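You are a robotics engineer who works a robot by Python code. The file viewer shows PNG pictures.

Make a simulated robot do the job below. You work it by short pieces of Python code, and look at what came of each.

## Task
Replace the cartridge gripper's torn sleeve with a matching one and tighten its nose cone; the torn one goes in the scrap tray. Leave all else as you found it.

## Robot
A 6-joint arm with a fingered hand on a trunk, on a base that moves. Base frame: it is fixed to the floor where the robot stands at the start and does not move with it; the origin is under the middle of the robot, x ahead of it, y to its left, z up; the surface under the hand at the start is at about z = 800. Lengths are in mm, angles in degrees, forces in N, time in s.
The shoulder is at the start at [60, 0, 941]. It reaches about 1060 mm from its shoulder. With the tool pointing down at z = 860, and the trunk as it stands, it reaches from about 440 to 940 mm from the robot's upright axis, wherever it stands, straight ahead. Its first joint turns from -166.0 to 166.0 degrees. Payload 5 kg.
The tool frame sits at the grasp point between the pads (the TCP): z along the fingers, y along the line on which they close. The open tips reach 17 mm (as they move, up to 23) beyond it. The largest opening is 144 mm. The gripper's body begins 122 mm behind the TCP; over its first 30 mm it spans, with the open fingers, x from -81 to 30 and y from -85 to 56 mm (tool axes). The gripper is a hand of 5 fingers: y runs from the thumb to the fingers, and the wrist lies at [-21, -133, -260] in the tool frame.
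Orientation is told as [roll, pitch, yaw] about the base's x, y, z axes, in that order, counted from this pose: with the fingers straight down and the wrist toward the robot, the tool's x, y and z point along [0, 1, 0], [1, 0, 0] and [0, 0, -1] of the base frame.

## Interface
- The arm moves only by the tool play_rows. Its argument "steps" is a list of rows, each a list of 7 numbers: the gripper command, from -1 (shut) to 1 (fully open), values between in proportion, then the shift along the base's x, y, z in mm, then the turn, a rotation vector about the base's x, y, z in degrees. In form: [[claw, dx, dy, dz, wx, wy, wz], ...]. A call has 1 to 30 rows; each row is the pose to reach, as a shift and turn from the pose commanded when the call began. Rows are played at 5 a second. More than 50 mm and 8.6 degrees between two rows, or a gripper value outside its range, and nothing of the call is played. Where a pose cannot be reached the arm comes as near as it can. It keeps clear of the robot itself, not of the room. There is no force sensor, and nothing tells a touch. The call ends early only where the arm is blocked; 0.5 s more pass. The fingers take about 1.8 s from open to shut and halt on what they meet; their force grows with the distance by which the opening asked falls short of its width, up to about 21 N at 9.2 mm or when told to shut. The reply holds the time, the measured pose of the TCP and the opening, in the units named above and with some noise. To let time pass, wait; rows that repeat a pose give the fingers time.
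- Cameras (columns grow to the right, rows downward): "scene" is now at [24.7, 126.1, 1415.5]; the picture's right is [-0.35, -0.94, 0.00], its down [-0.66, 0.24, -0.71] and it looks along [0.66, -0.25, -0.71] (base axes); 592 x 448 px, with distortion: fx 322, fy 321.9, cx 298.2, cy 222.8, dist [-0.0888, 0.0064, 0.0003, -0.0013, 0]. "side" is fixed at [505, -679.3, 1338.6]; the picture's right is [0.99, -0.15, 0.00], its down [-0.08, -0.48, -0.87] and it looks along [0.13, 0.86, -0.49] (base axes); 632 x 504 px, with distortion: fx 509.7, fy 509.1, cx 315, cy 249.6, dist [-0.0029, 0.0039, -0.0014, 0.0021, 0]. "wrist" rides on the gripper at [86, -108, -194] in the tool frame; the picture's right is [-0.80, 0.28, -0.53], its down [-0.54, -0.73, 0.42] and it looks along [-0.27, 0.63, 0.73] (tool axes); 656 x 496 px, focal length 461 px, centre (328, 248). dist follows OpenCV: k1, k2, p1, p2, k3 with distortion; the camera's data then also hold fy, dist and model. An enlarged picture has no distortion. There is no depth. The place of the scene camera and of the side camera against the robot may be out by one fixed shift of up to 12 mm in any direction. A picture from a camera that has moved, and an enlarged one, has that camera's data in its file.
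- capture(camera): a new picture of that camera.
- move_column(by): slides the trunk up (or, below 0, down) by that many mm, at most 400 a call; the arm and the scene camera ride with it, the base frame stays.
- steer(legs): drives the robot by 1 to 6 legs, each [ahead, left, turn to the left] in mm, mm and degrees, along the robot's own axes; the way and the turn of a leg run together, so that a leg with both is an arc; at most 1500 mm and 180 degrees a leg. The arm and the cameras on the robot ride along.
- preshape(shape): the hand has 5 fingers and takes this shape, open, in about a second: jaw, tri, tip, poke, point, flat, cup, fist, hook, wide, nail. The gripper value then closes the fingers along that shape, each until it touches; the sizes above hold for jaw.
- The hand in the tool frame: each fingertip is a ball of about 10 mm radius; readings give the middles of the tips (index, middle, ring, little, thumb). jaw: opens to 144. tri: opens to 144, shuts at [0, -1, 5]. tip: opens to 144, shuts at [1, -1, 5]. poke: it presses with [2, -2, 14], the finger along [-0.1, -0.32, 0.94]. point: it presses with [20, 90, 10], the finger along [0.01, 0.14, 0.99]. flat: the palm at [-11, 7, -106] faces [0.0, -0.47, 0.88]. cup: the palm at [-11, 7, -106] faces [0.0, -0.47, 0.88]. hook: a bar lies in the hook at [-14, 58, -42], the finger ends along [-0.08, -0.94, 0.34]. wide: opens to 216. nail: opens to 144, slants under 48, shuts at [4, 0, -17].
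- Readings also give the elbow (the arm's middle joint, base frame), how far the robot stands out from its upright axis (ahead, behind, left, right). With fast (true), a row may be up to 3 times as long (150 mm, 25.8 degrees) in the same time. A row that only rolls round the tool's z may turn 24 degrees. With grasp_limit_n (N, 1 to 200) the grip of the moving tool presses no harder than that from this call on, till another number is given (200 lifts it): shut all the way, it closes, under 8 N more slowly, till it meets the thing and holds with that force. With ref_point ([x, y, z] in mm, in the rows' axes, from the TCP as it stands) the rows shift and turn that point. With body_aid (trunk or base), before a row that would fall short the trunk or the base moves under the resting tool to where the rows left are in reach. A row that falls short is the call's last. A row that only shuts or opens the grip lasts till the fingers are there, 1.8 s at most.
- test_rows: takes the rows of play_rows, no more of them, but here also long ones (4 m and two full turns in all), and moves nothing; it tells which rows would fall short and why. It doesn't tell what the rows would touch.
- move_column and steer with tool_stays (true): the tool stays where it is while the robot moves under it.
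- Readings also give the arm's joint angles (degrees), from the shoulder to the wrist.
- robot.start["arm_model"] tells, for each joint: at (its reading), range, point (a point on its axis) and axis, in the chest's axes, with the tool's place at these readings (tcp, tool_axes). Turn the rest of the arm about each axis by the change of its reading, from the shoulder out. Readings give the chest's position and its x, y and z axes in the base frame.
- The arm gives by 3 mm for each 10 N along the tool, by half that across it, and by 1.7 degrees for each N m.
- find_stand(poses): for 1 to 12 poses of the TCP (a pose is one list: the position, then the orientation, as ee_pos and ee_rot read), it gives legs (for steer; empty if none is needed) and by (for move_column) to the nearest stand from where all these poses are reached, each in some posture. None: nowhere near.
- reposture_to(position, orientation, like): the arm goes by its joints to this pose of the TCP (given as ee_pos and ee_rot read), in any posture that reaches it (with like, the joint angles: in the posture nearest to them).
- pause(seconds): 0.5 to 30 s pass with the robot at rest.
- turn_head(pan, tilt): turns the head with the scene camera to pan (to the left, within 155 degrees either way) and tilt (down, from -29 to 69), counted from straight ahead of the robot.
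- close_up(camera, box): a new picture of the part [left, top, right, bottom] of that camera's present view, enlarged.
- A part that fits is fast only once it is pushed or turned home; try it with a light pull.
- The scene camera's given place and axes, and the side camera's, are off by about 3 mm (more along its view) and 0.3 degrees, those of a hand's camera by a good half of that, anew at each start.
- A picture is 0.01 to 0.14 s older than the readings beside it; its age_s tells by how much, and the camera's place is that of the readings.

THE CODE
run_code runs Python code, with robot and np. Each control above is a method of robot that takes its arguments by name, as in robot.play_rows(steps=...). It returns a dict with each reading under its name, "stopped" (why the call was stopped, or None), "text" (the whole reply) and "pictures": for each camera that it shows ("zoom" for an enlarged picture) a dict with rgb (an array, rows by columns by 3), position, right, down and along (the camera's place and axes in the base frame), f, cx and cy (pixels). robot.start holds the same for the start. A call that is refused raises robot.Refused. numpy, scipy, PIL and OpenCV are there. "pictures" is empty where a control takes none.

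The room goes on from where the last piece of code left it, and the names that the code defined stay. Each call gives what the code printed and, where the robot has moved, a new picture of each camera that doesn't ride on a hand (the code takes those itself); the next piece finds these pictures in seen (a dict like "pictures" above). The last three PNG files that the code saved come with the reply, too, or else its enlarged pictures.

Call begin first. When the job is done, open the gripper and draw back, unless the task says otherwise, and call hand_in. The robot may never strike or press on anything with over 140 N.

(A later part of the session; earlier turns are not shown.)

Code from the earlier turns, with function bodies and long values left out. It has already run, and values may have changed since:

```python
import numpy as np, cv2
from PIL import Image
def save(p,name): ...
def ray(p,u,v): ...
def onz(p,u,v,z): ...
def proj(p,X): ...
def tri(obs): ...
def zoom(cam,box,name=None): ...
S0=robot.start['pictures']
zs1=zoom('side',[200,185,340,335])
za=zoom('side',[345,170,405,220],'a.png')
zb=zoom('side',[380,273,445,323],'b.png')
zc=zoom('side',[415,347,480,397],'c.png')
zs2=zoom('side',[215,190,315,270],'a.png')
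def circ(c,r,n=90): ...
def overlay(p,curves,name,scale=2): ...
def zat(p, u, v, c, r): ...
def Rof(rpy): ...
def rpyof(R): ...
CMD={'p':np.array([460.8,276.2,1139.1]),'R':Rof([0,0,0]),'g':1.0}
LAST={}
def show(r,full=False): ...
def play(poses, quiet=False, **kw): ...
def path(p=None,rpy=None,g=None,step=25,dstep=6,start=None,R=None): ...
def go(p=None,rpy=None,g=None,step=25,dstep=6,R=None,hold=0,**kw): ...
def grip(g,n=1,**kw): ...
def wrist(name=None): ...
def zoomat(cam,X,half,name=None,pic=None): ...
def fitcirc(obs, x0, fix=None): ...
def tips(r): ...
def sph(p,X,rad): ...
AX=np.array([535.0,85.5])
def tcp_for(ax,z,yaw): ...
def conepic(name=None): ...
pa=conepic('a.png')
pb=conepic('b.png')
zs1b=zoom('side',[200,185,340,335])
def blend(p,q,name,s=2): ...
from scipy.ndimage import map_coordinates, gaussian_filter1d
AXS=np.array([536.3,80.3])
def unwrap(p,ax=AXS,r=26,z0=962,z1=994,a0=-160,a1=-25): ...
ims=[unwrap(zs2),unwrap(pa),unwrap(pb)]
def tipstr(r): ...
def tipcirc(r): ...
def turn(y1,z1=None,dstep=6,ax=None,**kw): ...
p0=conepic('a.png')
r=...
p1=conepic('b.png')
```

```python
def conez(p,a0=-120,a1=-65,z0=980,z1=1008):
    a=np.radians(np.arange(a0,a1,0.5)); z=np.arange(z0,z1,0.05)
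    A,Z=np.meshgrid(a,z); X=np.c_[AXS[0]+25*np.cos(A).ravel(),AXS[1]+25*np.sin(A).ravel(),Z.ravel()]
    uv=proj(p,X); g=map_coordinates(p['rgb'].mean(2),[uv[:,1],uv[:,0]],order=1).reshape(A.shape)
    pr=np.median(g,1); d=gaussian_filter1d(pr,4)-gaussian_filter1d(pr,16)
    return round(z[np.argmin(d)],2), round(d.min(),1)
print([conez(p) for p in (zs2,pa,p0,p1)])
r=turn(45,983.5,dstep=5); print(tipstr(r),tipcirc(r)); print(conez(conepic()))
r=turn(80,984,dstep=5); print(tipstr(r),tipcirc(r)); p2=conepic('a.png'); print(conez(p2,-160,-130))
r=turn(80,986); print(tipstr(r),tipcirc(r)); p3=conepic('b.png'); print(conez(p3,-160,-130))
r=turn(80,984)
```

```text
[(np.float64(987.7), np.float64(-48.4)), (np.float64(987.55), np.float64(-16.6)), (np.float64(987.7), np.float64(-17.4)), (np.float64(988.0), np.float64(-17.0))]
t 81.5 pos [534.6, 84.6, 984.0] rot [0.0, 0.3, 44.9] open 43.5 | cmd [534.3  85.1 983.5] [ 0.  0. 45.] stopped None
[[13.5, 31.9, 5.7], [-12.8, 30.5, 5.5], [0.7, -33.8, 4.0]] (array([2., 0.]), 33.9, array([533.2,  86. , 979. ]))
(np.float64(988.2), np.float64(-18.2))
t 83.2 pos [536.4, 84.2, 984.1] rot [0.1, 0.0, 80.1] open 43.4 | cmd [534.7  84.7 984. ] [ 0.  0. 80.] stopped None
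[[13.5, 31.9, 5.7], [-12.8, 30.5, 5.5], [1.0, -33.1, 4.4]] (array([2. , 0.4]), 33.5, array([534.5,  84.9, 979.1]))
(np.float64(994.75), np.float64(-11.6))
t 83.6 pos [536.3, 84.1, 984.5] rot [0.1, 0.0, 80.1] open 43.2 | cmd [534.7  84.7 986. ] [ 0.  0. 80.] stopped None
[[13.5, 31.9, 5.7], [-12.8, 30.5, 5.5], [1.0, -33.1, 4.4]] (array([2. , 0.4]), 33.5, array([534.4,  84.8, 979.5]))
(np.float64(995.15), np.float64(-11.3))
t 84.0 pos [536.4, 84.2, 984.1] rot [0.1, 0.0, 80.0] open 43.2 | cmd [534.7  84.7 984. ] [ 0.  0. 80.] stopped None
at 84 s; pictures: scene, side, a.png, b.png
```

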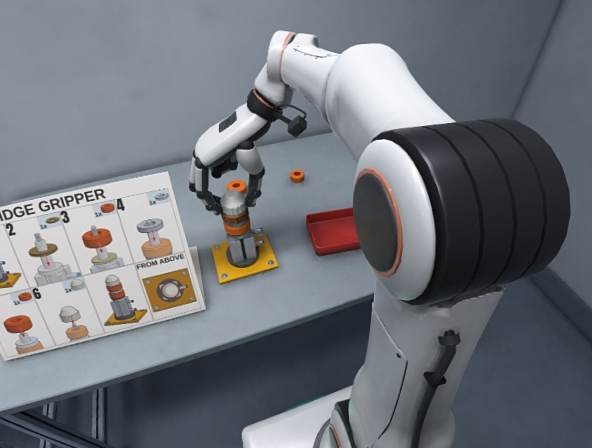

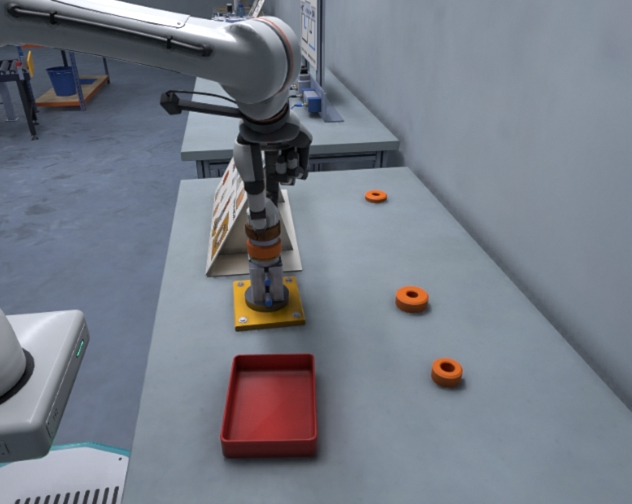

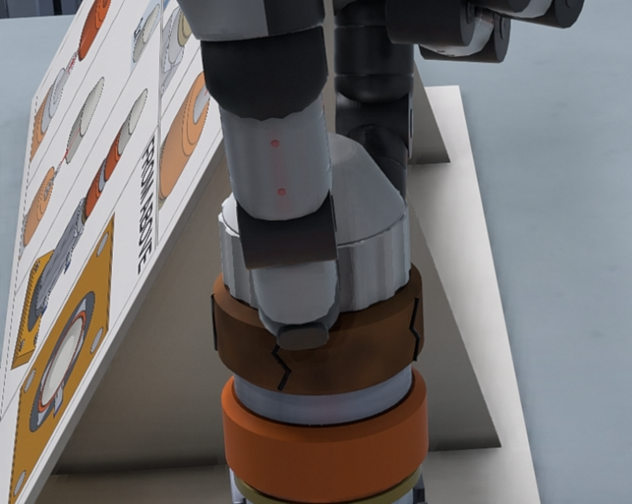

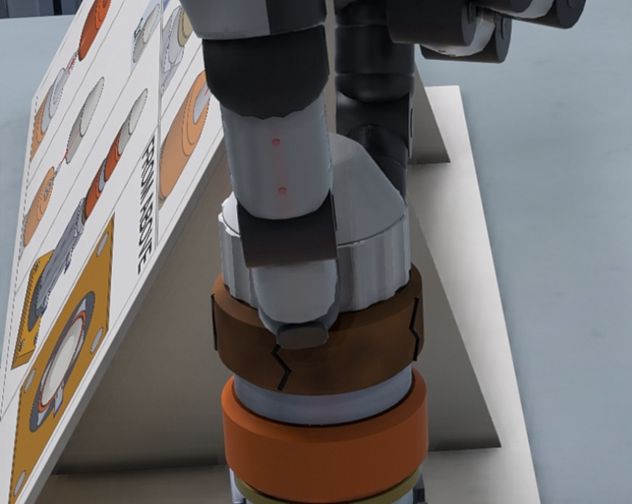

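```python
TOT=187
def unscrew():
    global TOT
    grip(0.0,1,quiet=True)
    turn(0,dstep=8,quiet=True); zc_,_=conez(conepic()); 
    zg=983.0+(zc_-987.6)
    turn(-85,zg,dstep=8,quiet=True)
    grip(-0.15,1,quiet=True)
    r=grip(-1,4,grasp_limit_n=8,quiet=True); print('cone z',zc_,'grip',r['opening'],tipcirc(r))
    r=turn(80,zg+1.2,dstep=5.5,quiet=True); TOT+=165
    za_=r['ee_pos'][2]; ca=conez(conepic(),-80,-45)
    r=turn(80,zg+3.7,quiet=True); zb_=r['ee_pos'][2]; cb=conez(conepic('a.png'),-80,-45)
    print('tot',TOT,'open',r['opening'],tipcirc(r),'pull',round(zb_-za_,1),ca,cb)
    free=(zb_-za_>1.5) or (cb[0]-ca[0]>1.0)
    if not free: turn(80,zg+1.0,quiet=True)
    return free
for k in range(2):
    if unscrew(): print('free'); break
```

```text
cone z 988.3 grip 43.7 (array([-0.8,  1.2]), 33.9, array([534.6,  85. , 978.8]))
tot 352 open 43.4 (array([-1.4,  0.2]), 33.9, array([536. ,  84. , 980.7])) pull 0.5 (np.float64(989.1), np.float64(-17.3)) (np.float64(989.15), np.float64(-17.0))
cone z 989.0 grip 43.7 (array([-0.8, -0.2]), 34.1, array([535.1,  85.7, 979.4]))
tot 517 open 43.8 (array([-0.7,  0.4]), 33.5, array([534.7,  84.4, 981.1])) pull 0.4 (np.float64(989.85), np.float64(-15.9)) (np.float64(989.85), np.float64(-16.1))
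at 119 s; pictures: scene, side, a.png
```

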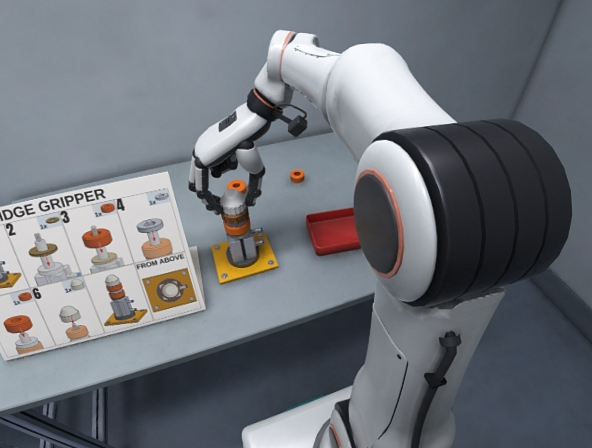

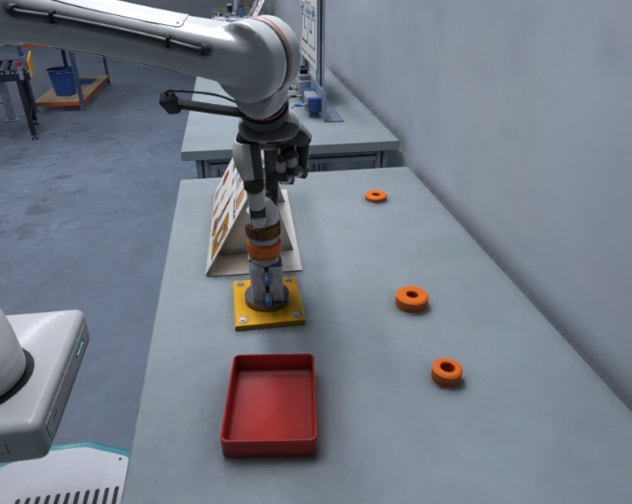

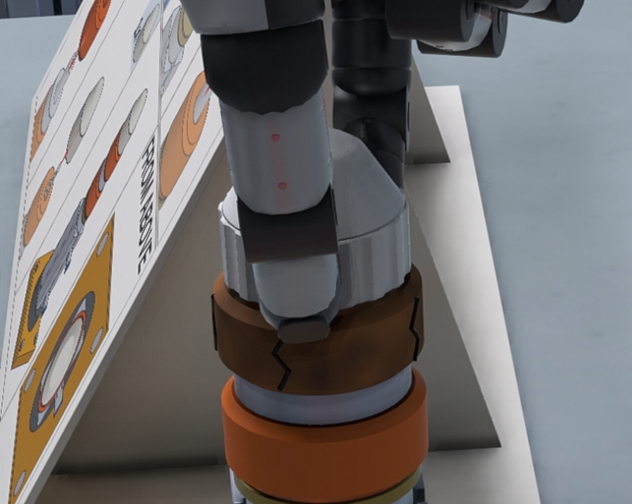

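```python
for k in range(4):
    if unscrew(): print('free'); break
```

```text
cone z 989.65 grip 43.5 (array([-0.7, -0.4]), 33.5, array([535.5,  86.4, 979.1]))
tot 682 open 42.9 (array([-0.7, -0.4]), 33.6, array([533.7,  83.9, 981. ])) pull 0.6 (np.float64(990.55), np.float64(-15.4)) (np.float64(990.55), np.float64(-15.6))
cone z 990.35 grip 45.1 (array([1.8, 0.5]), 34.0, array([537.2,  86.2, 981. ]))
tot 847 open 43.3 (array([-0.9, -0.3]), 34.1, array([536.1,  84.2, 981.7])) pull 0.3 (np.float64(991.25), np.float64(-16.3)) (np.float64(991.25), np.float64(-16.3))
cone z 991.0 grip 44.7 (array([1. , 1.1]), 34.3, array([535. ,  86.1, 980.7]))
tot 1012 open 43.7 (array([ 0.5, -0.2]), 34.2, array([533.8,  83.9, 983.1])) pull 0.5 (np.float64(991.9), np.float64(-16.2)) (np.float64(991.9), np.float64(-16.3))
cone z 991.7 grip 42.7 (array([0.2, 1. ]), 33.7, array([534.6,  84.6, 982.1]))
tot 1177 open 43.4 (array([0.2, 0.7]), 33.9, array([533.7,  84.6, 983.3])) pull 0.2 (np.float64(992.55), np.float64(-15.9)) (np.float64(992.55), np.float64(-15.3))
at 191 s; pictures: scene, side, a.png
```

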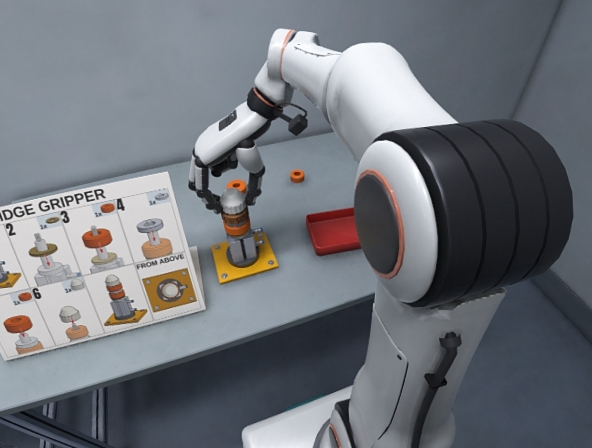

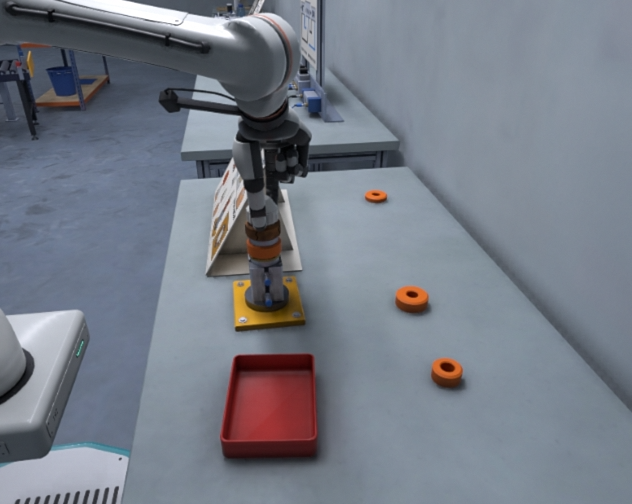

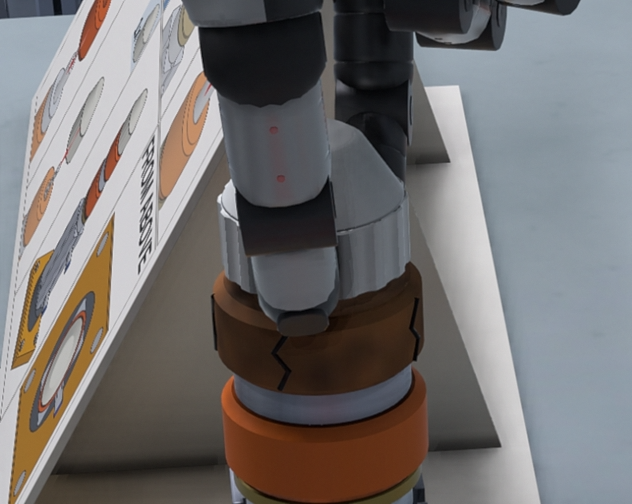

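```python
import time; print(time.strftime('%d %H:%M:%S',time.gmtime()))
for k in range(5):
    if unscrew(): print('free'); break
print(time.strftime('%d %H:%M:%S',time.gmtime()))
```

```text
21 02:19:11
cone z 992.35 grip 45.4 (array([0.2, 0.8]), 33.8, array([534.8,  86.5, 981.1]))
tot 1342 open 43.4 (array([-0.1,  0.1]), 34.5, array([534.3,  84.4, 984.3])) pull 0.8 (np.float64(993.25), np.float64(-16.1)) (np.float64(993.3), np.float64(-15.6))
cone z 993.05 grip 44.9 (array([0.7, 0.1]), 33.9, array([534.4,  85.5, 984.1]))
tot 1507 open 43.0 (array([-1.5,  0.1]), 33.9, array([535.9,  83.5, 987. ])) pull 3.8 (np.float64(993.8), np.float64(-14.4)) (np.float64(996.15), np.float64(-14.4))
free
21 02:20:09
at 226 s; pictures: scene, side, a.png
```

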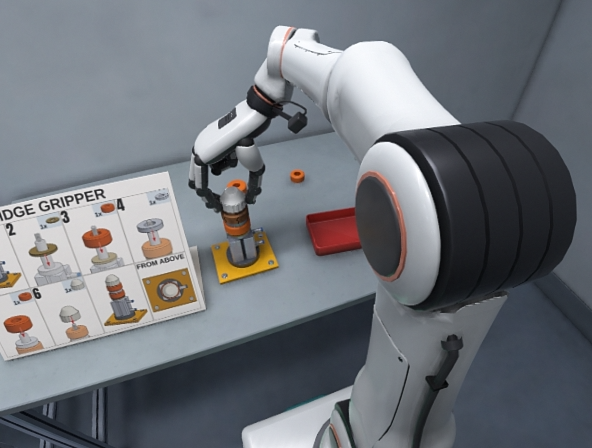

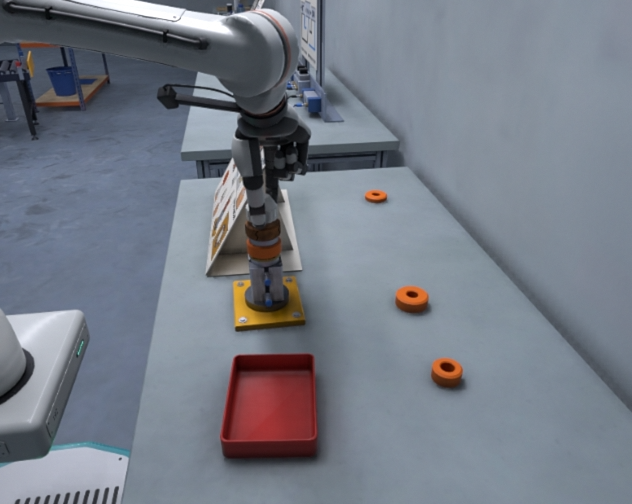

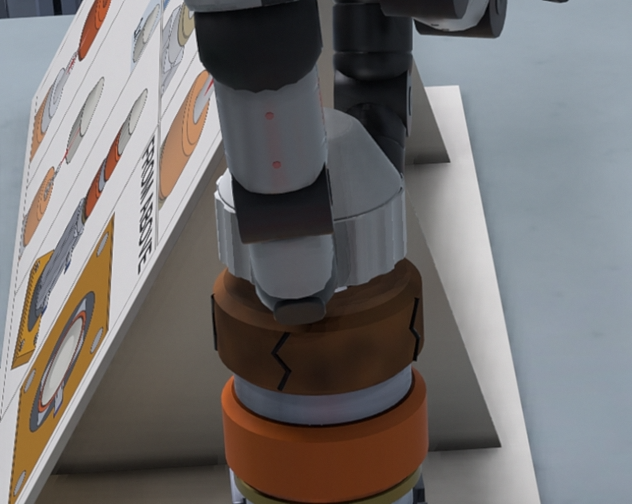

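```python
r=go(CMD['p']+[0,0,10],step=2); print(tipcirc(r)); conepic('a.png')
r=go(CMD['p']+[0,0,40],step=5); print(tipcirc(r))
r=turn(0,dstep=6); print(tipcirc(r))
q1=zoomat('side',[536,80,1000],53,'b.png')
q2=zoomat('wrist',[535,85,1000],130,'c.png')
```

```text
t 227.8 pos [532.5, 85.9, 1001.8] rot [-0.1, 0.0, 79.7] open 43.8 | cmd [ 534.7   84.7 1002.2] [ 0.  0. 80.] stopped None
(array([-1.5,  0.2]), 33.8, array([534. ,  85.8, 996.8]))
t 229.9 pos [532.4, 85.6, 1040.9] rot [-0.1, 0.0, 79.7] open 43.8 | cmd [ 534.7   84.7 1042.2] [ 0.  0. 80.] stopped None
(array([-1.5, -0. ]), 34.0, array([ 533.9,   85.3, 1035.9]))
t 233.1 pos [532.8, 86.2, 1042.3] rot [0.3, -0.2, -0.2] open 43.8 | cmd [ 534.2   85.7 1042.2] [0. 0. 0.] stopped None
(array([-1.5, -0. ]), 34.0, array([ 532.8,   84.7, 1037.3]))
at 233 s; pictures: scene, side, a.png, b.png, c.png
```

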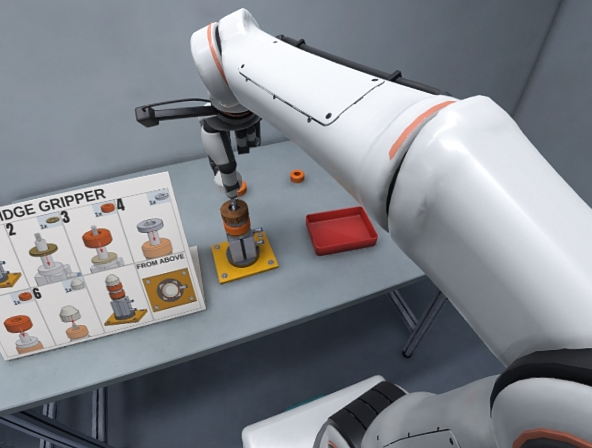

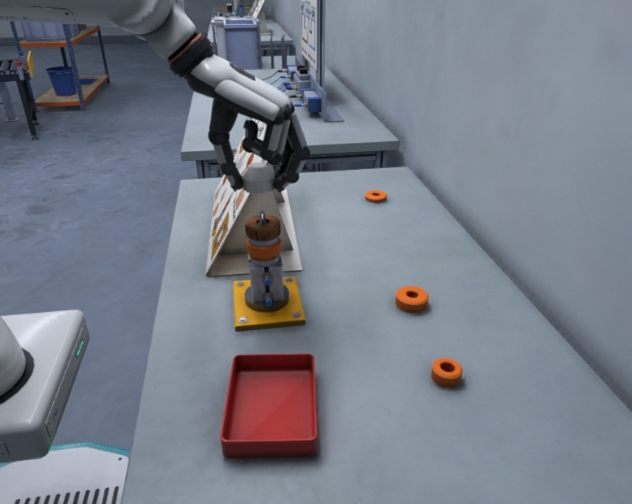

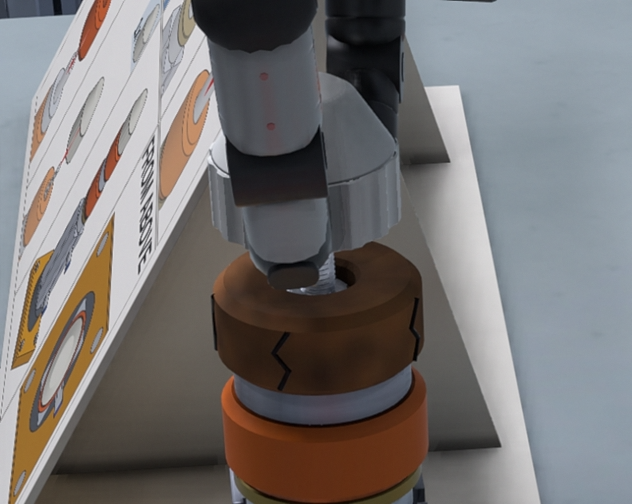

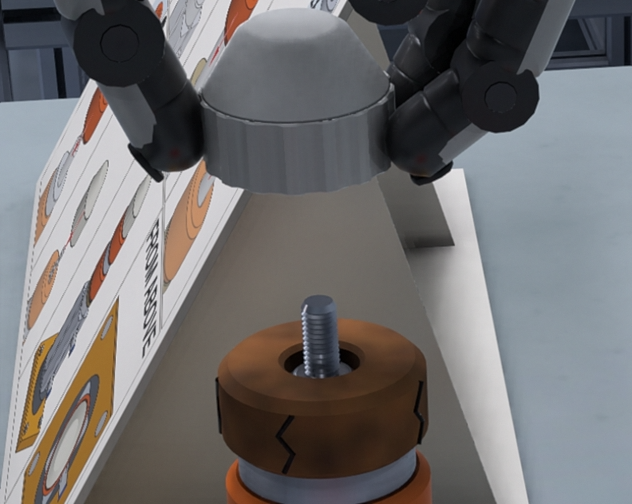

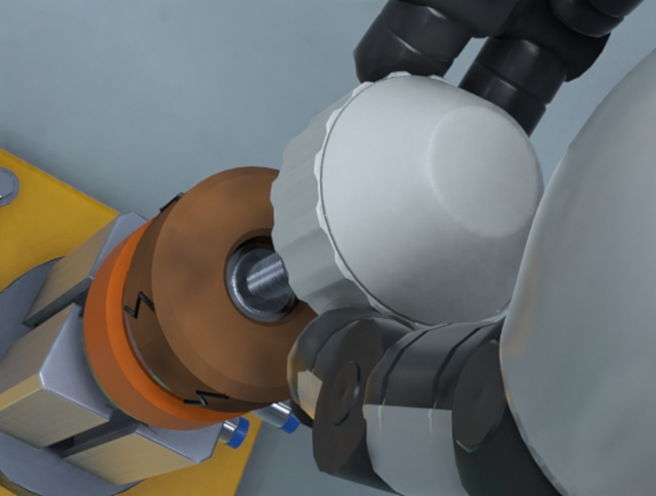

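```python
for uv in [(232,355),(314,354),(222,445),(318,445)]: print(onz(S0['side'],*uv,828).round(0))
print(tri([(S0['side'],234,355),(S0['scene'],307,214)]),tri([(S0['side'],317,445),(S0['scene'],362,207)]))
PARK=np.array([680,-70.])
go(tcp_for(PARK,1042,30),[0,0,30],step=20)
go(tcp_for(PARK,850,30),step=20)
r=go(tcp_for(PARK,828,30),step=8,hold=1); print(tipcirc(r))
q1=zoomat('side',[680,-76,820],53,'a.png')
q2=zoomat('wrist',[680,-70,820],164,'b.png')
```

```text
[472. -81. 828.]
[594. -98. 828.]
[ 458. -244.  828.]
[ 573. -262.  828.]
(array([ 504.05480958, -100.55734466,  878.49816108]), [np.float64(37.502554300880675), np.float64(37.50255430088061)]) (array([ 572.52780848, -261.90858547,  828.33743109]), [np.float64(0.4432411309418864), np.float64(0.44324113094183615)])
t 235.9 pos [678.9, -71.0, 1042.4] rot [0.1, 0.3, 30.0] open 42.4 | cmd [ 679.2  -70.2 1042. ] [ 0.  0. 30.] stopped None
t 238.5 pos [678.5, -71.3, 847.8] rot [0.0, 0.3, 30.0] open 42.4 | cmd [679.2 -70.2 850. ] [ 0.  0. 30.] stopped None
t 239.4 pos [679.5, -70.7, 826.3] rot [0.0, 0.3, 30.0] open 42.4 | cmd [679.2 -70.2 828. ] [ 0.  0. 30.] stopped None
(array([-3.5, -0.2]), 33.7, array([681. , -73.8, 821.3]))
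at 239 s; pictures: scene, side, a.png, b.png
```

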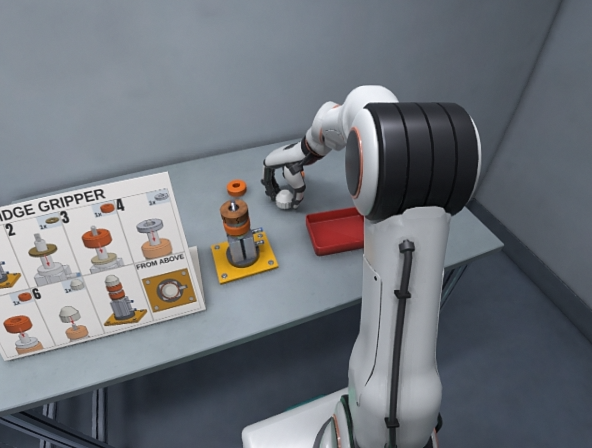

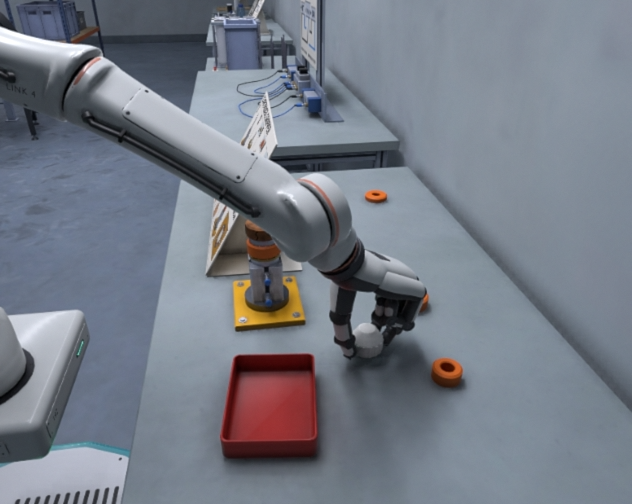

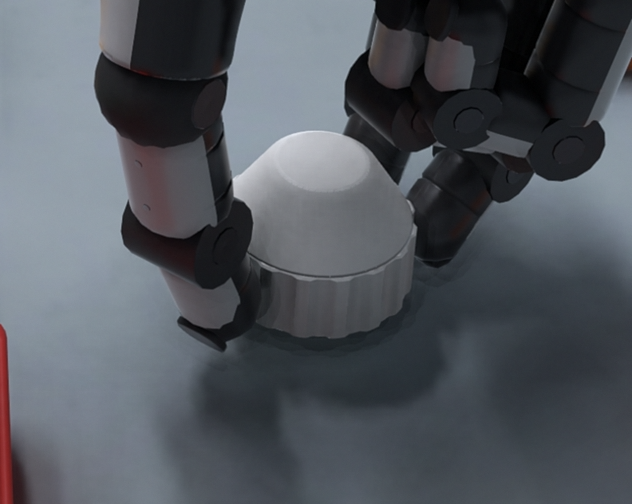

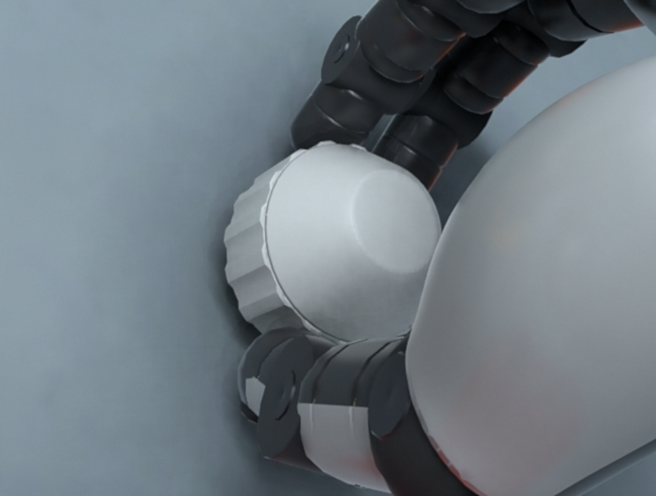

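```python
for z in (824,821,819,817.5,816,814.5,813):
    r=go([*CMD['p'][:2],z],quiet=True); e=r['ee_pos'][2]-z; print(z,r['ee_pos'],round(e,1),r['ee_rot'],r['opening'])
    if e>0.8: break
q1=zoomat('side',[680,-76,820],53,'a.png')
```

```text
824 [678.2, -70.7, 823.5] -0.5 [0.0, 0.3, 30.0] 42.4
821 [679.0, -69.8, 820.0] -1.0 [0.0, 0.3, 30.0] 42.4
819 [679.1, -71.7, 818.5] -0.5 [0.0, 0.3, 30.0] 42.4
817.5 [677.7, -69.6, 818.0] 0.5 [-0.2, 0.1, 30.0] 42.5
816 [677.8, -69.6, 817.8] 1.8 [-0.1, 0.0, 30.0] 42.6
at 243 s; pictures: scene, side, a.png
```

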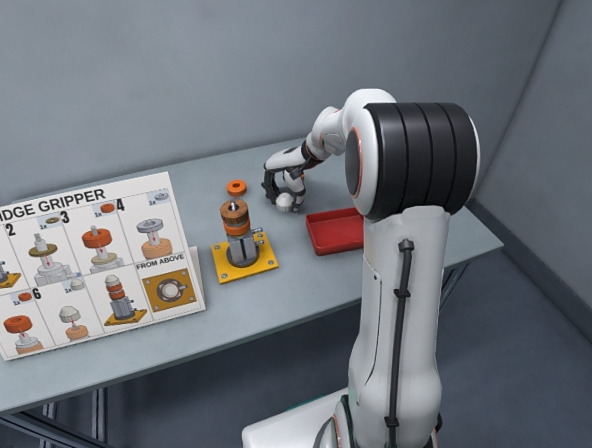

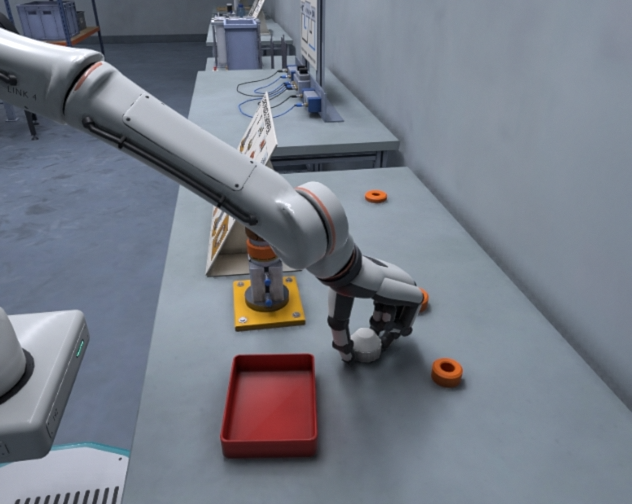

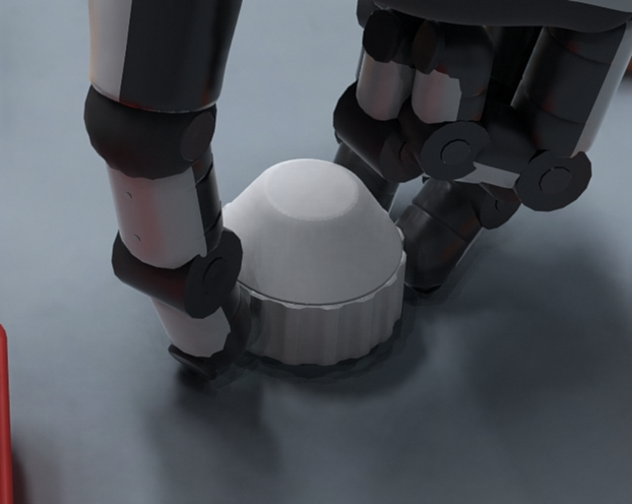

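```python
go([*CMD['p'][:2],818.5])
play([(g,CMD['p'],CMD['R']) for g in (-0.42,-0.36,-0.3,-0.2)])
go(CMD['p']+[0,0,3],g=-0.05)
go(CMD['p']+[0,0,60],step=10,hold=1)
q1=zoomat('side',[680,-76,820],53,'a.png')
wc=zoomat('wrist',[680,-72,820],100,'b.png')
```

```text
t 242.9 pos [677.5, -69.9, 817.9] rot [-0.1, 0.0, 30.0] open 42.6 | cmd [679.2 -70.2 818.5] [ 0.  0. 30.] stopped None
t 244.8 pos [676.8, -70.8, 817.2] rot [-0.1, 0.1, 30.0] open 58.4 | cmd [679.2 -70.2 818.5] [ 0.  0. 30.] stopped None
t 245.5 pos [676.9, -70.0, 819.8] rot [-0.1, 0.2, 30.0] open 67.7 | cmd [679.2 -70.2 821.5] [ 0.  0. 30.] stopped None
t 247.4 pos [680.5, -70.8, 881.6] rot [-0.1, 0.2, 30.0] open 67.9 | cmd [679.2 -70.2 881.5] [ 0.  0. 30.] stopped None
at 247 s; pictures: scene, side, a.png, b.png
```

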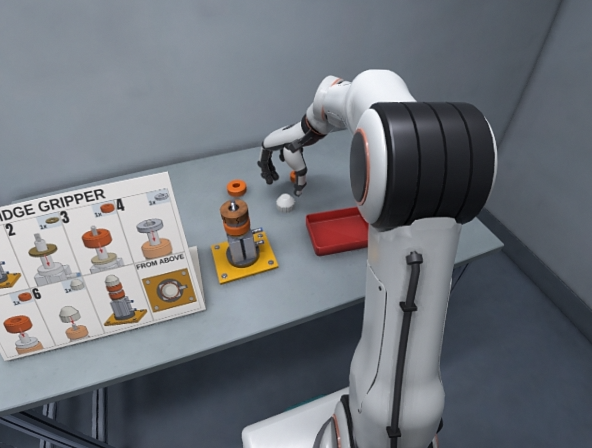

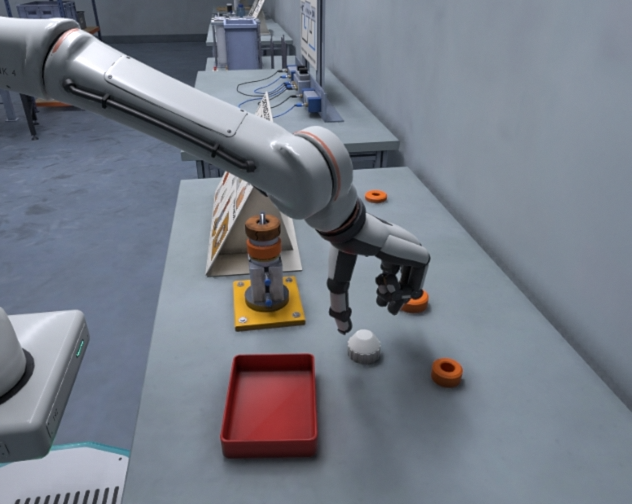

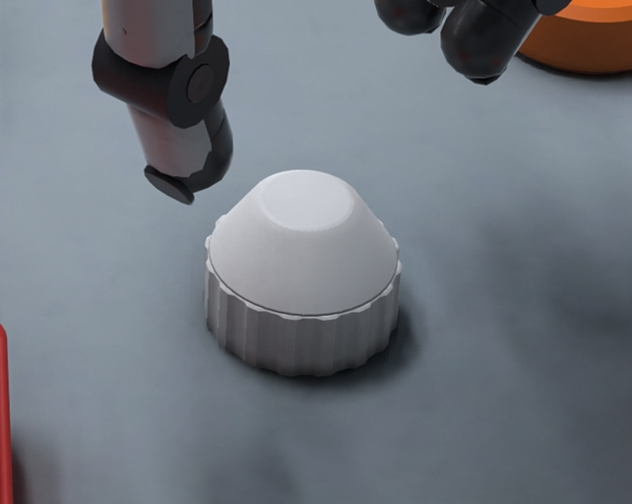

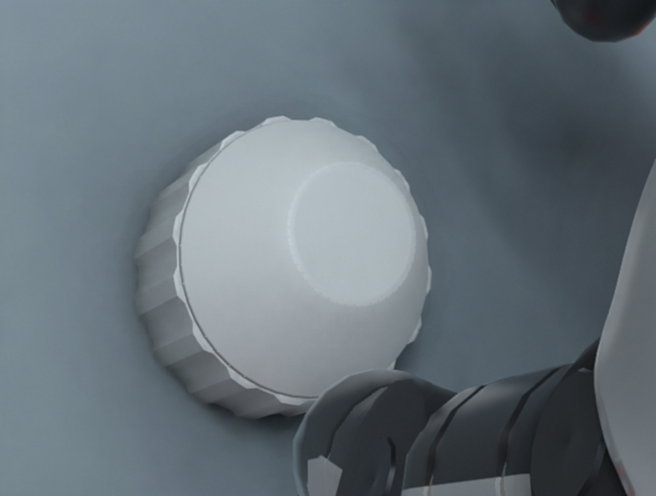

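```python
cone_side=q1; cone_wrist=wc
go([*CMD['p'][:2],1045],step=25)
r=go(tcp_for(AX,1045,0),[0,0,0],g=0.15,step=20,hold=2)
wt=zoomat('wrist',[535,85,965],75,'a.png')
st=zoomat('side',[536,80,955],53,'b.png')
```

```text
t 249.5 pos [679.1, -73.5, 1044.7] rot [-0.1, 0.2, 30.0] open 67.9 | cmd [ 679.2  -70.2 1045. ] [ 0.  0. 30.] stopped None
t 252.2 pos [534.0, 85.7, 1044.1] rot [0.3, -0.2, -0.1] open 80.6 | cmd [ 534.2   85.7 1045. ] [0. 0. 0.] stopped None
at 252 s; pictures: scene, side, a.png, b.png
```

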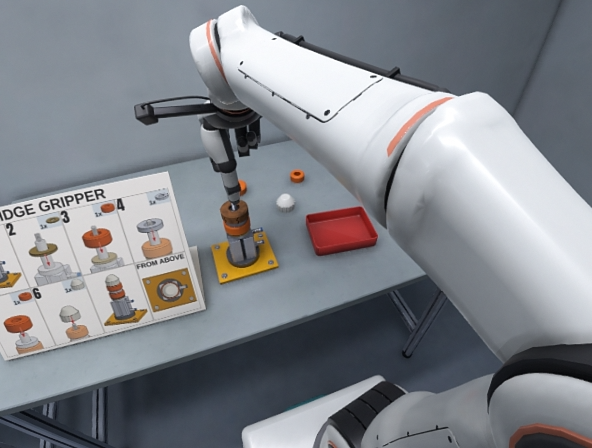

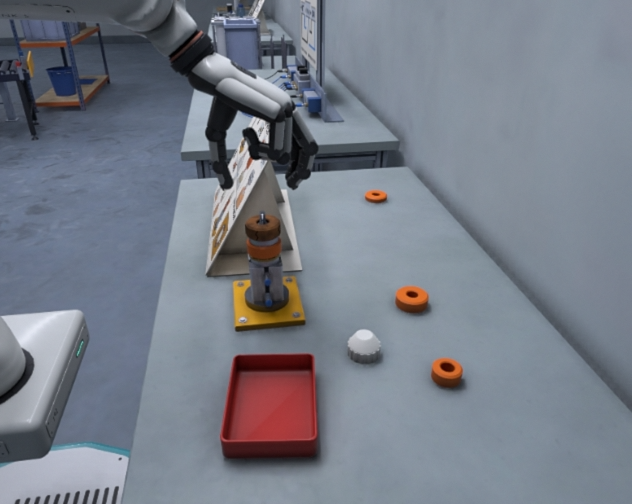

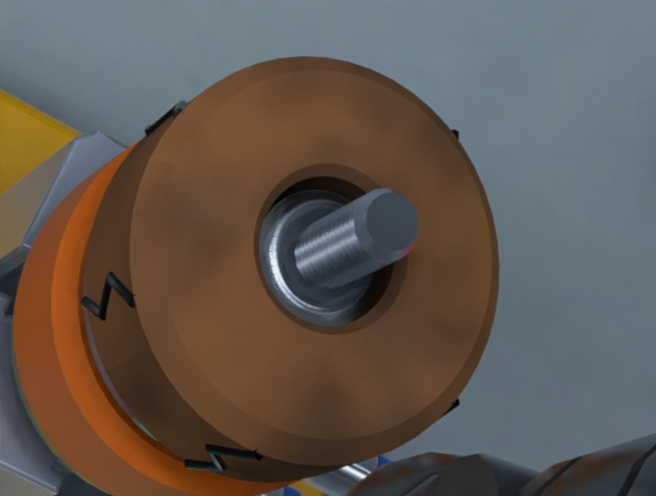

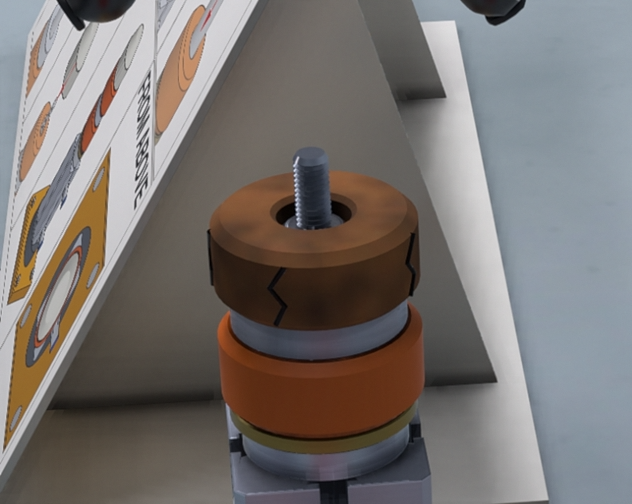

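```python
print('torn outer',fitcirc([(wt,[(131,245),(150,160),(220,80),(310,57),(420,95),(497,250),(470,390),(340,466),(220,440),(150,345)])],[535,85,965,29],fix=[2]))
print('torn bore',fitcirc([(wt,[(260,245),(280,195),(325,177),(365,190),(393,275),(375,310),(335,325),(285,305)])],[535,85,966,10],fix=[2]))
print('stud top wrist',onz(wt,391,221,984), 'side',tri([(st,311,154),(wt,391,221)]))
o,d=ray(st,311,154); t=(AXS[1]-o[1])/d[1]; print('stud top side',o+t*d)
for nm,p,z,outer,bore in [('a',za,810,[(214,258),(240,282),(325,298),(400,287),(437,258),(420,228),(325,203),(250,217)],[(285,245),(300,235),(325,231),(355,236),(367,247),(350,257),(325,260),(298,255)]),
  ('b',zb,821.5,[(153,212),(175,262),(250,305),(340,317),(430,297),(471,240),(440,183),(300,134),(200,155)],[(255,213),(270,194),(305,186),(350,197),(371,224),(358,242),(322,249),(275,238)]),
  ('c',zc,821.5,[(167,195),(200,265),(280,307),(345,316),(430,291),(464,235),(420,160),(300,113),(205,133)],[(245,195),(262,168),(305,157),(360,173),(388,215),(372,243),(330,253),(270,233)])]:
    print(nm,fitcirc([(p,outer)],[*onz(p,320,230,z),29],fix=[2]),fitcirc([(p,bore)],[*onz(p,320,230,z+1),10],fix=[2]))
cb=fitcirc([(zb,[(153,212),(175,262),(250,305),(340,317),(430,297),(471,240),(440,183),(300,134),(200,155)])],[790,40,821.5,29],fix=[2])[0]
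print('b side wall',zat(zb,325,317,cb,29),zat(zb,318,398,cb,29))
r=go(tcp_for(AX,961,0),step=10,hold=1)
grip(-0.08,1)
r=grip(-1,4,grasp_limit_n=8); print(tipstr(r),tipcirc(r))
zoomat('side',[536,80,955],53,'a.png');zoomat('wrist',[535,85,960],164,'b.png');
```

```text
torn outer (array([534.  ,  85.17, 965.  ,  29.37]), np.float64(0.35))
torn bore (array([534.46,  85.04, 966.  ,  10.71]), np.float64(0.12))
stud top wrist [535.04599766  84.15430098 984.        ] side (array([535.93408296,  83.82110379, 983.03570214]), [np.float64(0.43402366138281895), np.float64(0.43402366138278403)])
stud top side [536.18871308  80.3        984.85658174]
a (array([851.47, 514.2 , 810.  ,  30.01]), np.float64(1.2)) (array([852.21, 514.99, 811.  ,   9.9 ]), np.float64(0.53))
b (array([791.97,  38.72, 821.5 ,  29.17]), np.float64(0.47)) (array([792.4 ,  39.29, 822.5 ,  10.34]), np.float64(0.14))
c (array([ 782.97, -150.26,  821.5 ,   21.95]), np.float64(0.31)) (array([ 783.64, -149.74,  822.5 ,   10.46]), np.float64(0.09))
b side wall 821.2937202746195 803.4983796436351
t 254.4 pos [532.7, 85.9, 961.8] rot [0.3, -0.1, 0.0] open 80.6 | cmd [534.2  85.7 961. ] [0. 0. 0.] stopped None
t 255.7 pos [532.6, 85.9, 962.3] rot [0.3, -0.2, 0.0] open 65.5 | cmd [534.2  85.7 961. ] [0. 0. 0.] stopped None
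t 257.6 pos [532.4, 85.9, 962.2] rot [0.3, -0.1, 0.0] open 49.9 | cmd [534.2  85.7 961. ] [0. 0. 0.] stopped None
[[12.3, 35.9, 5.0], [-13.2, 36.7, 5.4], [-0.3, -35.0, 4.1]] (array([-1.5,  1.8]), 36.8, array([534.2,  84.4, 957.2]))
at 258 s; pictures: scene, side, a.png, b.png
```

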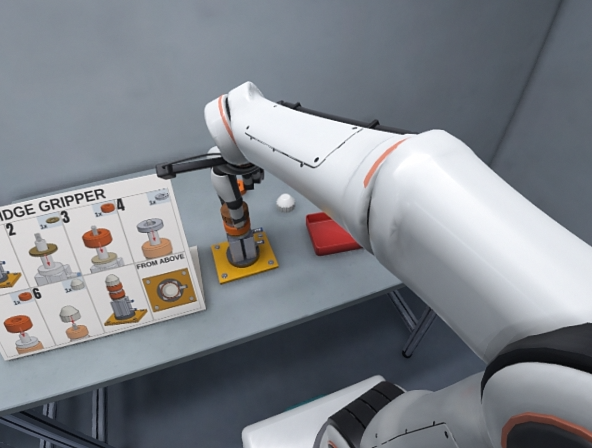

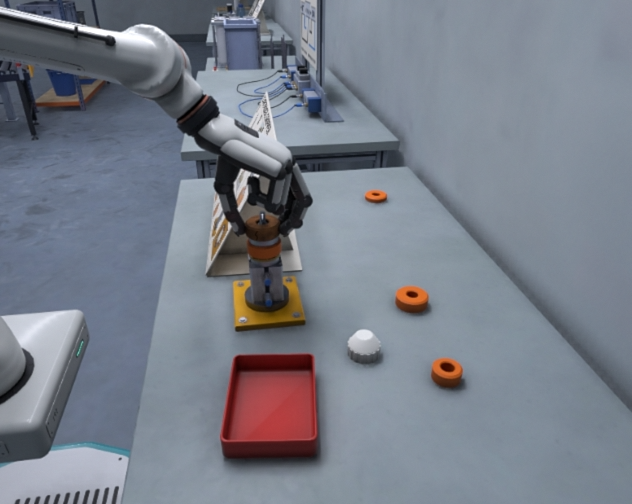

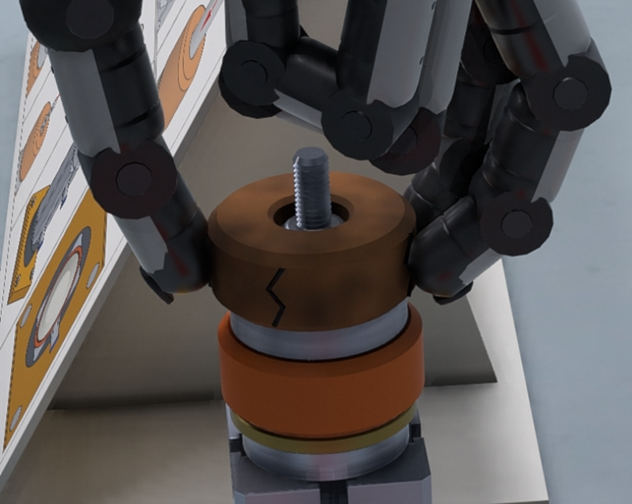

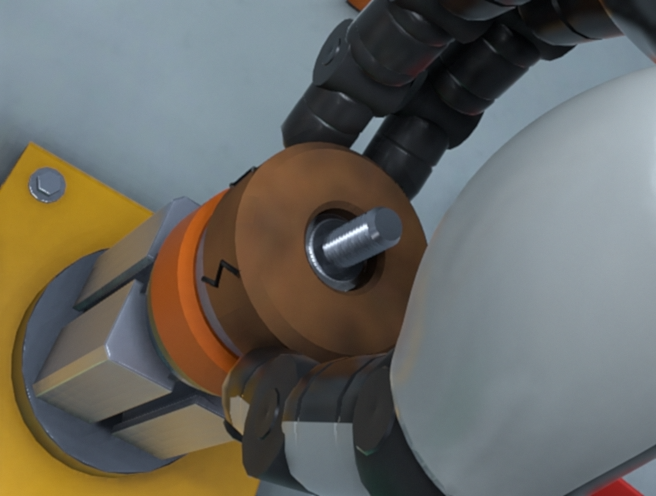

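```python
ref_w=zoomat('wrist',[535,85,965],100); ref_r=LAST['r']
for z in (965,970,976,983,990):
    r=go([535.0,85.9,z],step=2,quiet=True); print(z,r['ee_pos'],r['ee_rot'],r['opening'])
    if r['ee_pos'][2]<z-3: break
zoomat('side',[536,80,965],53,'a.png');zoomat('wrist',[535,85,985],130,'b.png');
```

```text
965 [533.8, 85.3, 965.1] [0.3, -0.1, 0.0] 50.7
970 [534.2, 86.3, 969.5] [0.3, -0.2, 0.0] 50.7
976 [534.7, 85.1, 975.8] [0.3, -0.1, 0.0] 50.7
983 [532.8, 87.1, 984.2] [0.3, -0.2, 0.0] 50.7
990 [534.3, 87.1, 991.1] [0.3, -0.2, 0.0] 50.8
at 263 s; pictures: scene, side, a.png, b.png
```

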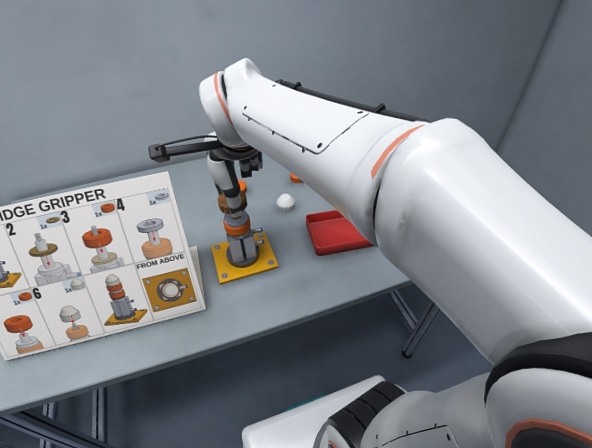

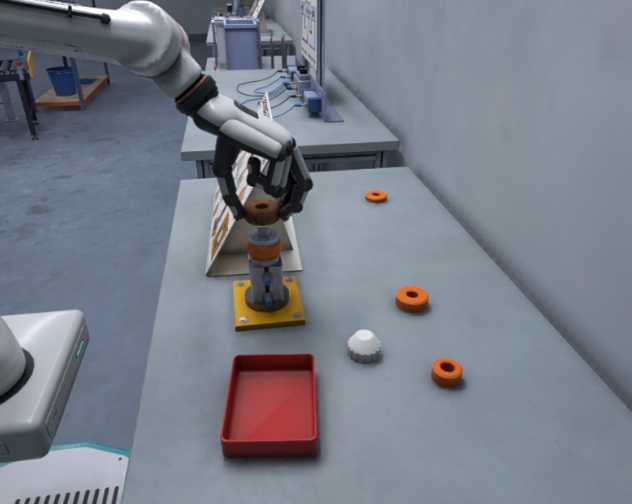

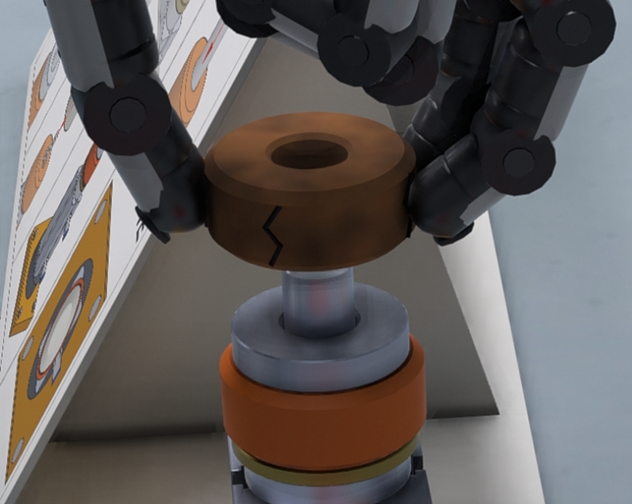

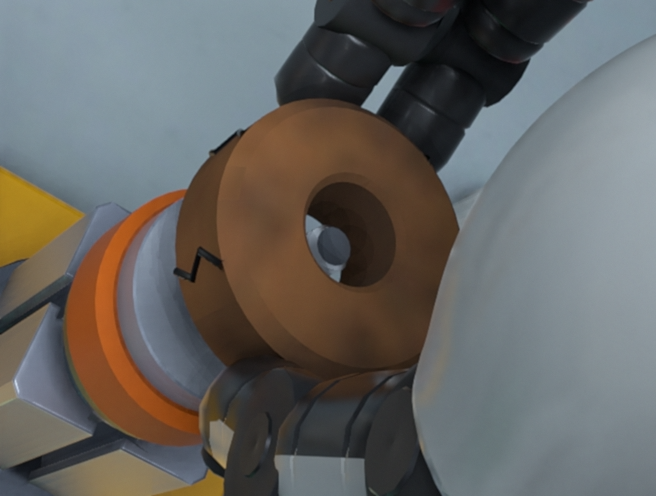

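```python
go([535,85.9,1040],step=6)
TRAY=np.array([523.5,-166.])
go(tcp_for(TRAY,1040,65),[0,0,65],step=20)
r=go(tcp_for(TRAY,865,65),step=20,hold=1); print(r['text'])
zoomat('side',[524,-171,830],110,'a.png');wrist('b.png');
```

```text
t 264.8 pos [532.6, 84.6, 1040.3] rot [0.3, -0.2, 0.0] open 51.9 | cmd [ 535.    85.9 1040. ] [0. 0. 0.] stopped None
t 267.8 pos [522.3, -165.0, 1036.6] rot [0.1, -0.4, 65.0] open 51.3 | cmd [ 523.  -166.6 1040. ] [ 0.  0. 65.] stopped None
t 270.2 pos [522.9, -165.4, 863.4] rot [0.0, 0.2, 64.9] open 51.2 | cmd [ 523.  -166.6  865. ] [ 0.  0. 65.] stopped None
time: 270.2
ee_pos: [522.9, -165.4, 863.4]
ee_rot: [0.0, 0.2, 64.9]
opening: 51.2
shape: tri
fingertips: [[13.3, 34.3, 5.8], [-12.2, 35.7, 5.2], [-36.9, -6.0, -92.5], [-53.3, -7.6, -100.6], [0.4, -36.2, 4.3]]
joint angles: [34.8, 15.4, 0.0, 100.8, 11.6, 89.1, -139.7]
elbow: [168.9, -73.0, 1271.2]
joints allow a turn about the tool's z of: [70.0, -30.0]
trunk travel left (down, up): [-350.0, 240.0]
robot x, y, heading: [0.3, 0.9, -0.1]
stands out: [616.0, 319.0, 319.0, 361.0]
chest position: [-0.0, -0.6, 941.0]
chest axes: [[1.0, 0.0, -0.0008], [0.0, 1.0, 0.0003], [0.0008, -0.0003, 1.0]]
head pan, tilt: [-20.2, 45.0]
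at 270 s; pictures: scene, side, a.png, b.png
```

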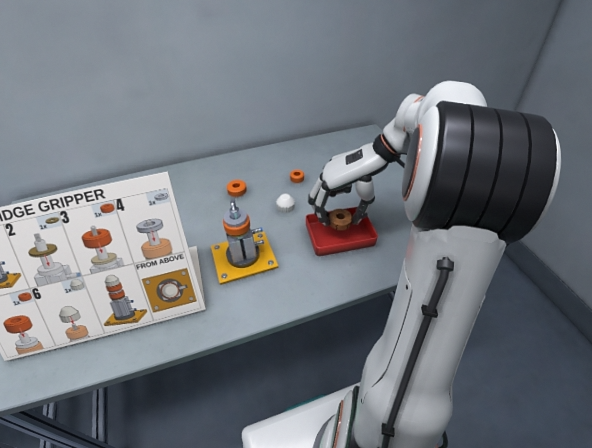

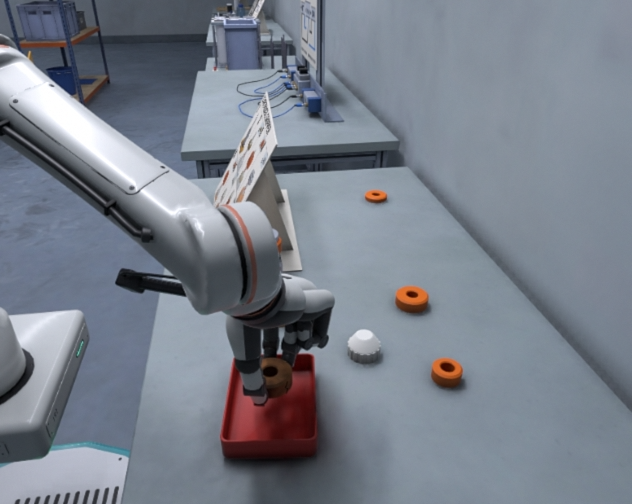

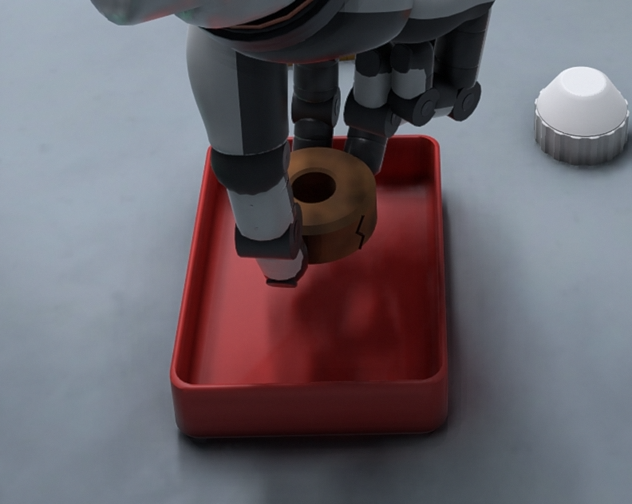

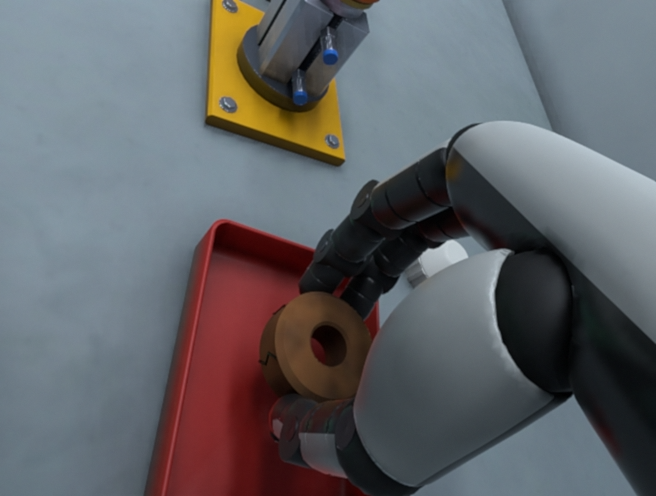

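```python
go([*CMD['p'][:2],835],step=8)
for z in (829,826,824,822.5,821,819.5,818):
    r=go([*CMD['p'][:2],z],quiet=True); e=r['ee_pos'][2]-z; print(z,r['ee_pos'],round(e,1),r['ee_rot'],r['opening'])
    if e>1.2: break
zc_=r['ee_pos'][2]
go([*CMD['p'][:2],zc_+0.8])
play([(g,CMD['p'],CMD['R']) for g in (-0.33,-0.27,-0.2,-0.12)])
go(CMD['p']+[0,0,3],g=-0.02)
go(CMD['p']+[0,0,80],step=10,hold=1)
zoomat('side',[524,-171,830],110,'a.png');wrist('b.png');
```

```text
t 271.5 pos [522.5, -167.1, 835.3] rot [0.0, 0.2, 64.9] open 51.2 | cmd [ 523.  -166.6  835. ] [ 0.  0. 65.] stopped None
829 [522.0, -168.4, 829.5] 0.5 [0.0, 0.2, 64.9] 51.2
826 [522.1, -167.2, 825.7] -0.3 [0.0, 0.2, 64.9] 51.2
824 [522.6, -167.1, 824.6] 0.6 [0.0, 0.2, 64.9] 51.4
822.5 [522.7, -166.3, 822.0] -0.5 [0.0, 0.2, 64.9] 51.4
821 [523.1, -167.8, 820.3] -0.7 [0.0, 0.2, 64.9] 51.0
819.5 [523.1, -167.8, 820.1] 0.6 [0.0, 0.2, 64.9] 50.7
818 [523.1, -167.7, 820.1] 2.1 [0.2, 0.2, 64.7] 50.7
t 275.3 pos [523.0, -167.7, 820.2] rot [0.0, 0.2, 64.9] open 50.7 | cmd [ 523.  -166.6  820.9] [ 0.  0. 65.] stopped None
t 277.2 pos [522.8, -167.5, 820.1] rot [0.0, 0.1, 64.9] open 67.5 | cmd [ 523.  -166.6  820.9] [ 0.  0. 65.] stopped None
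t 277.9 pos [520.7, -166.1, 823.5] rot [0.0, 0.1, 64.9] open 68.8 | cmd [ 523.  -166.6  823.9] [ 0.  0. 65.] stopped None
t 280.3 pos [521.2, -165.5, 903.2] rot [0.0, 0.1, 64.9] open 70.9 | cmd [ 523.  -166.6  903.9] [ 0.  0. 65.] stopped None
at 280 s; pictures: scene, side, a.png, b.png
```

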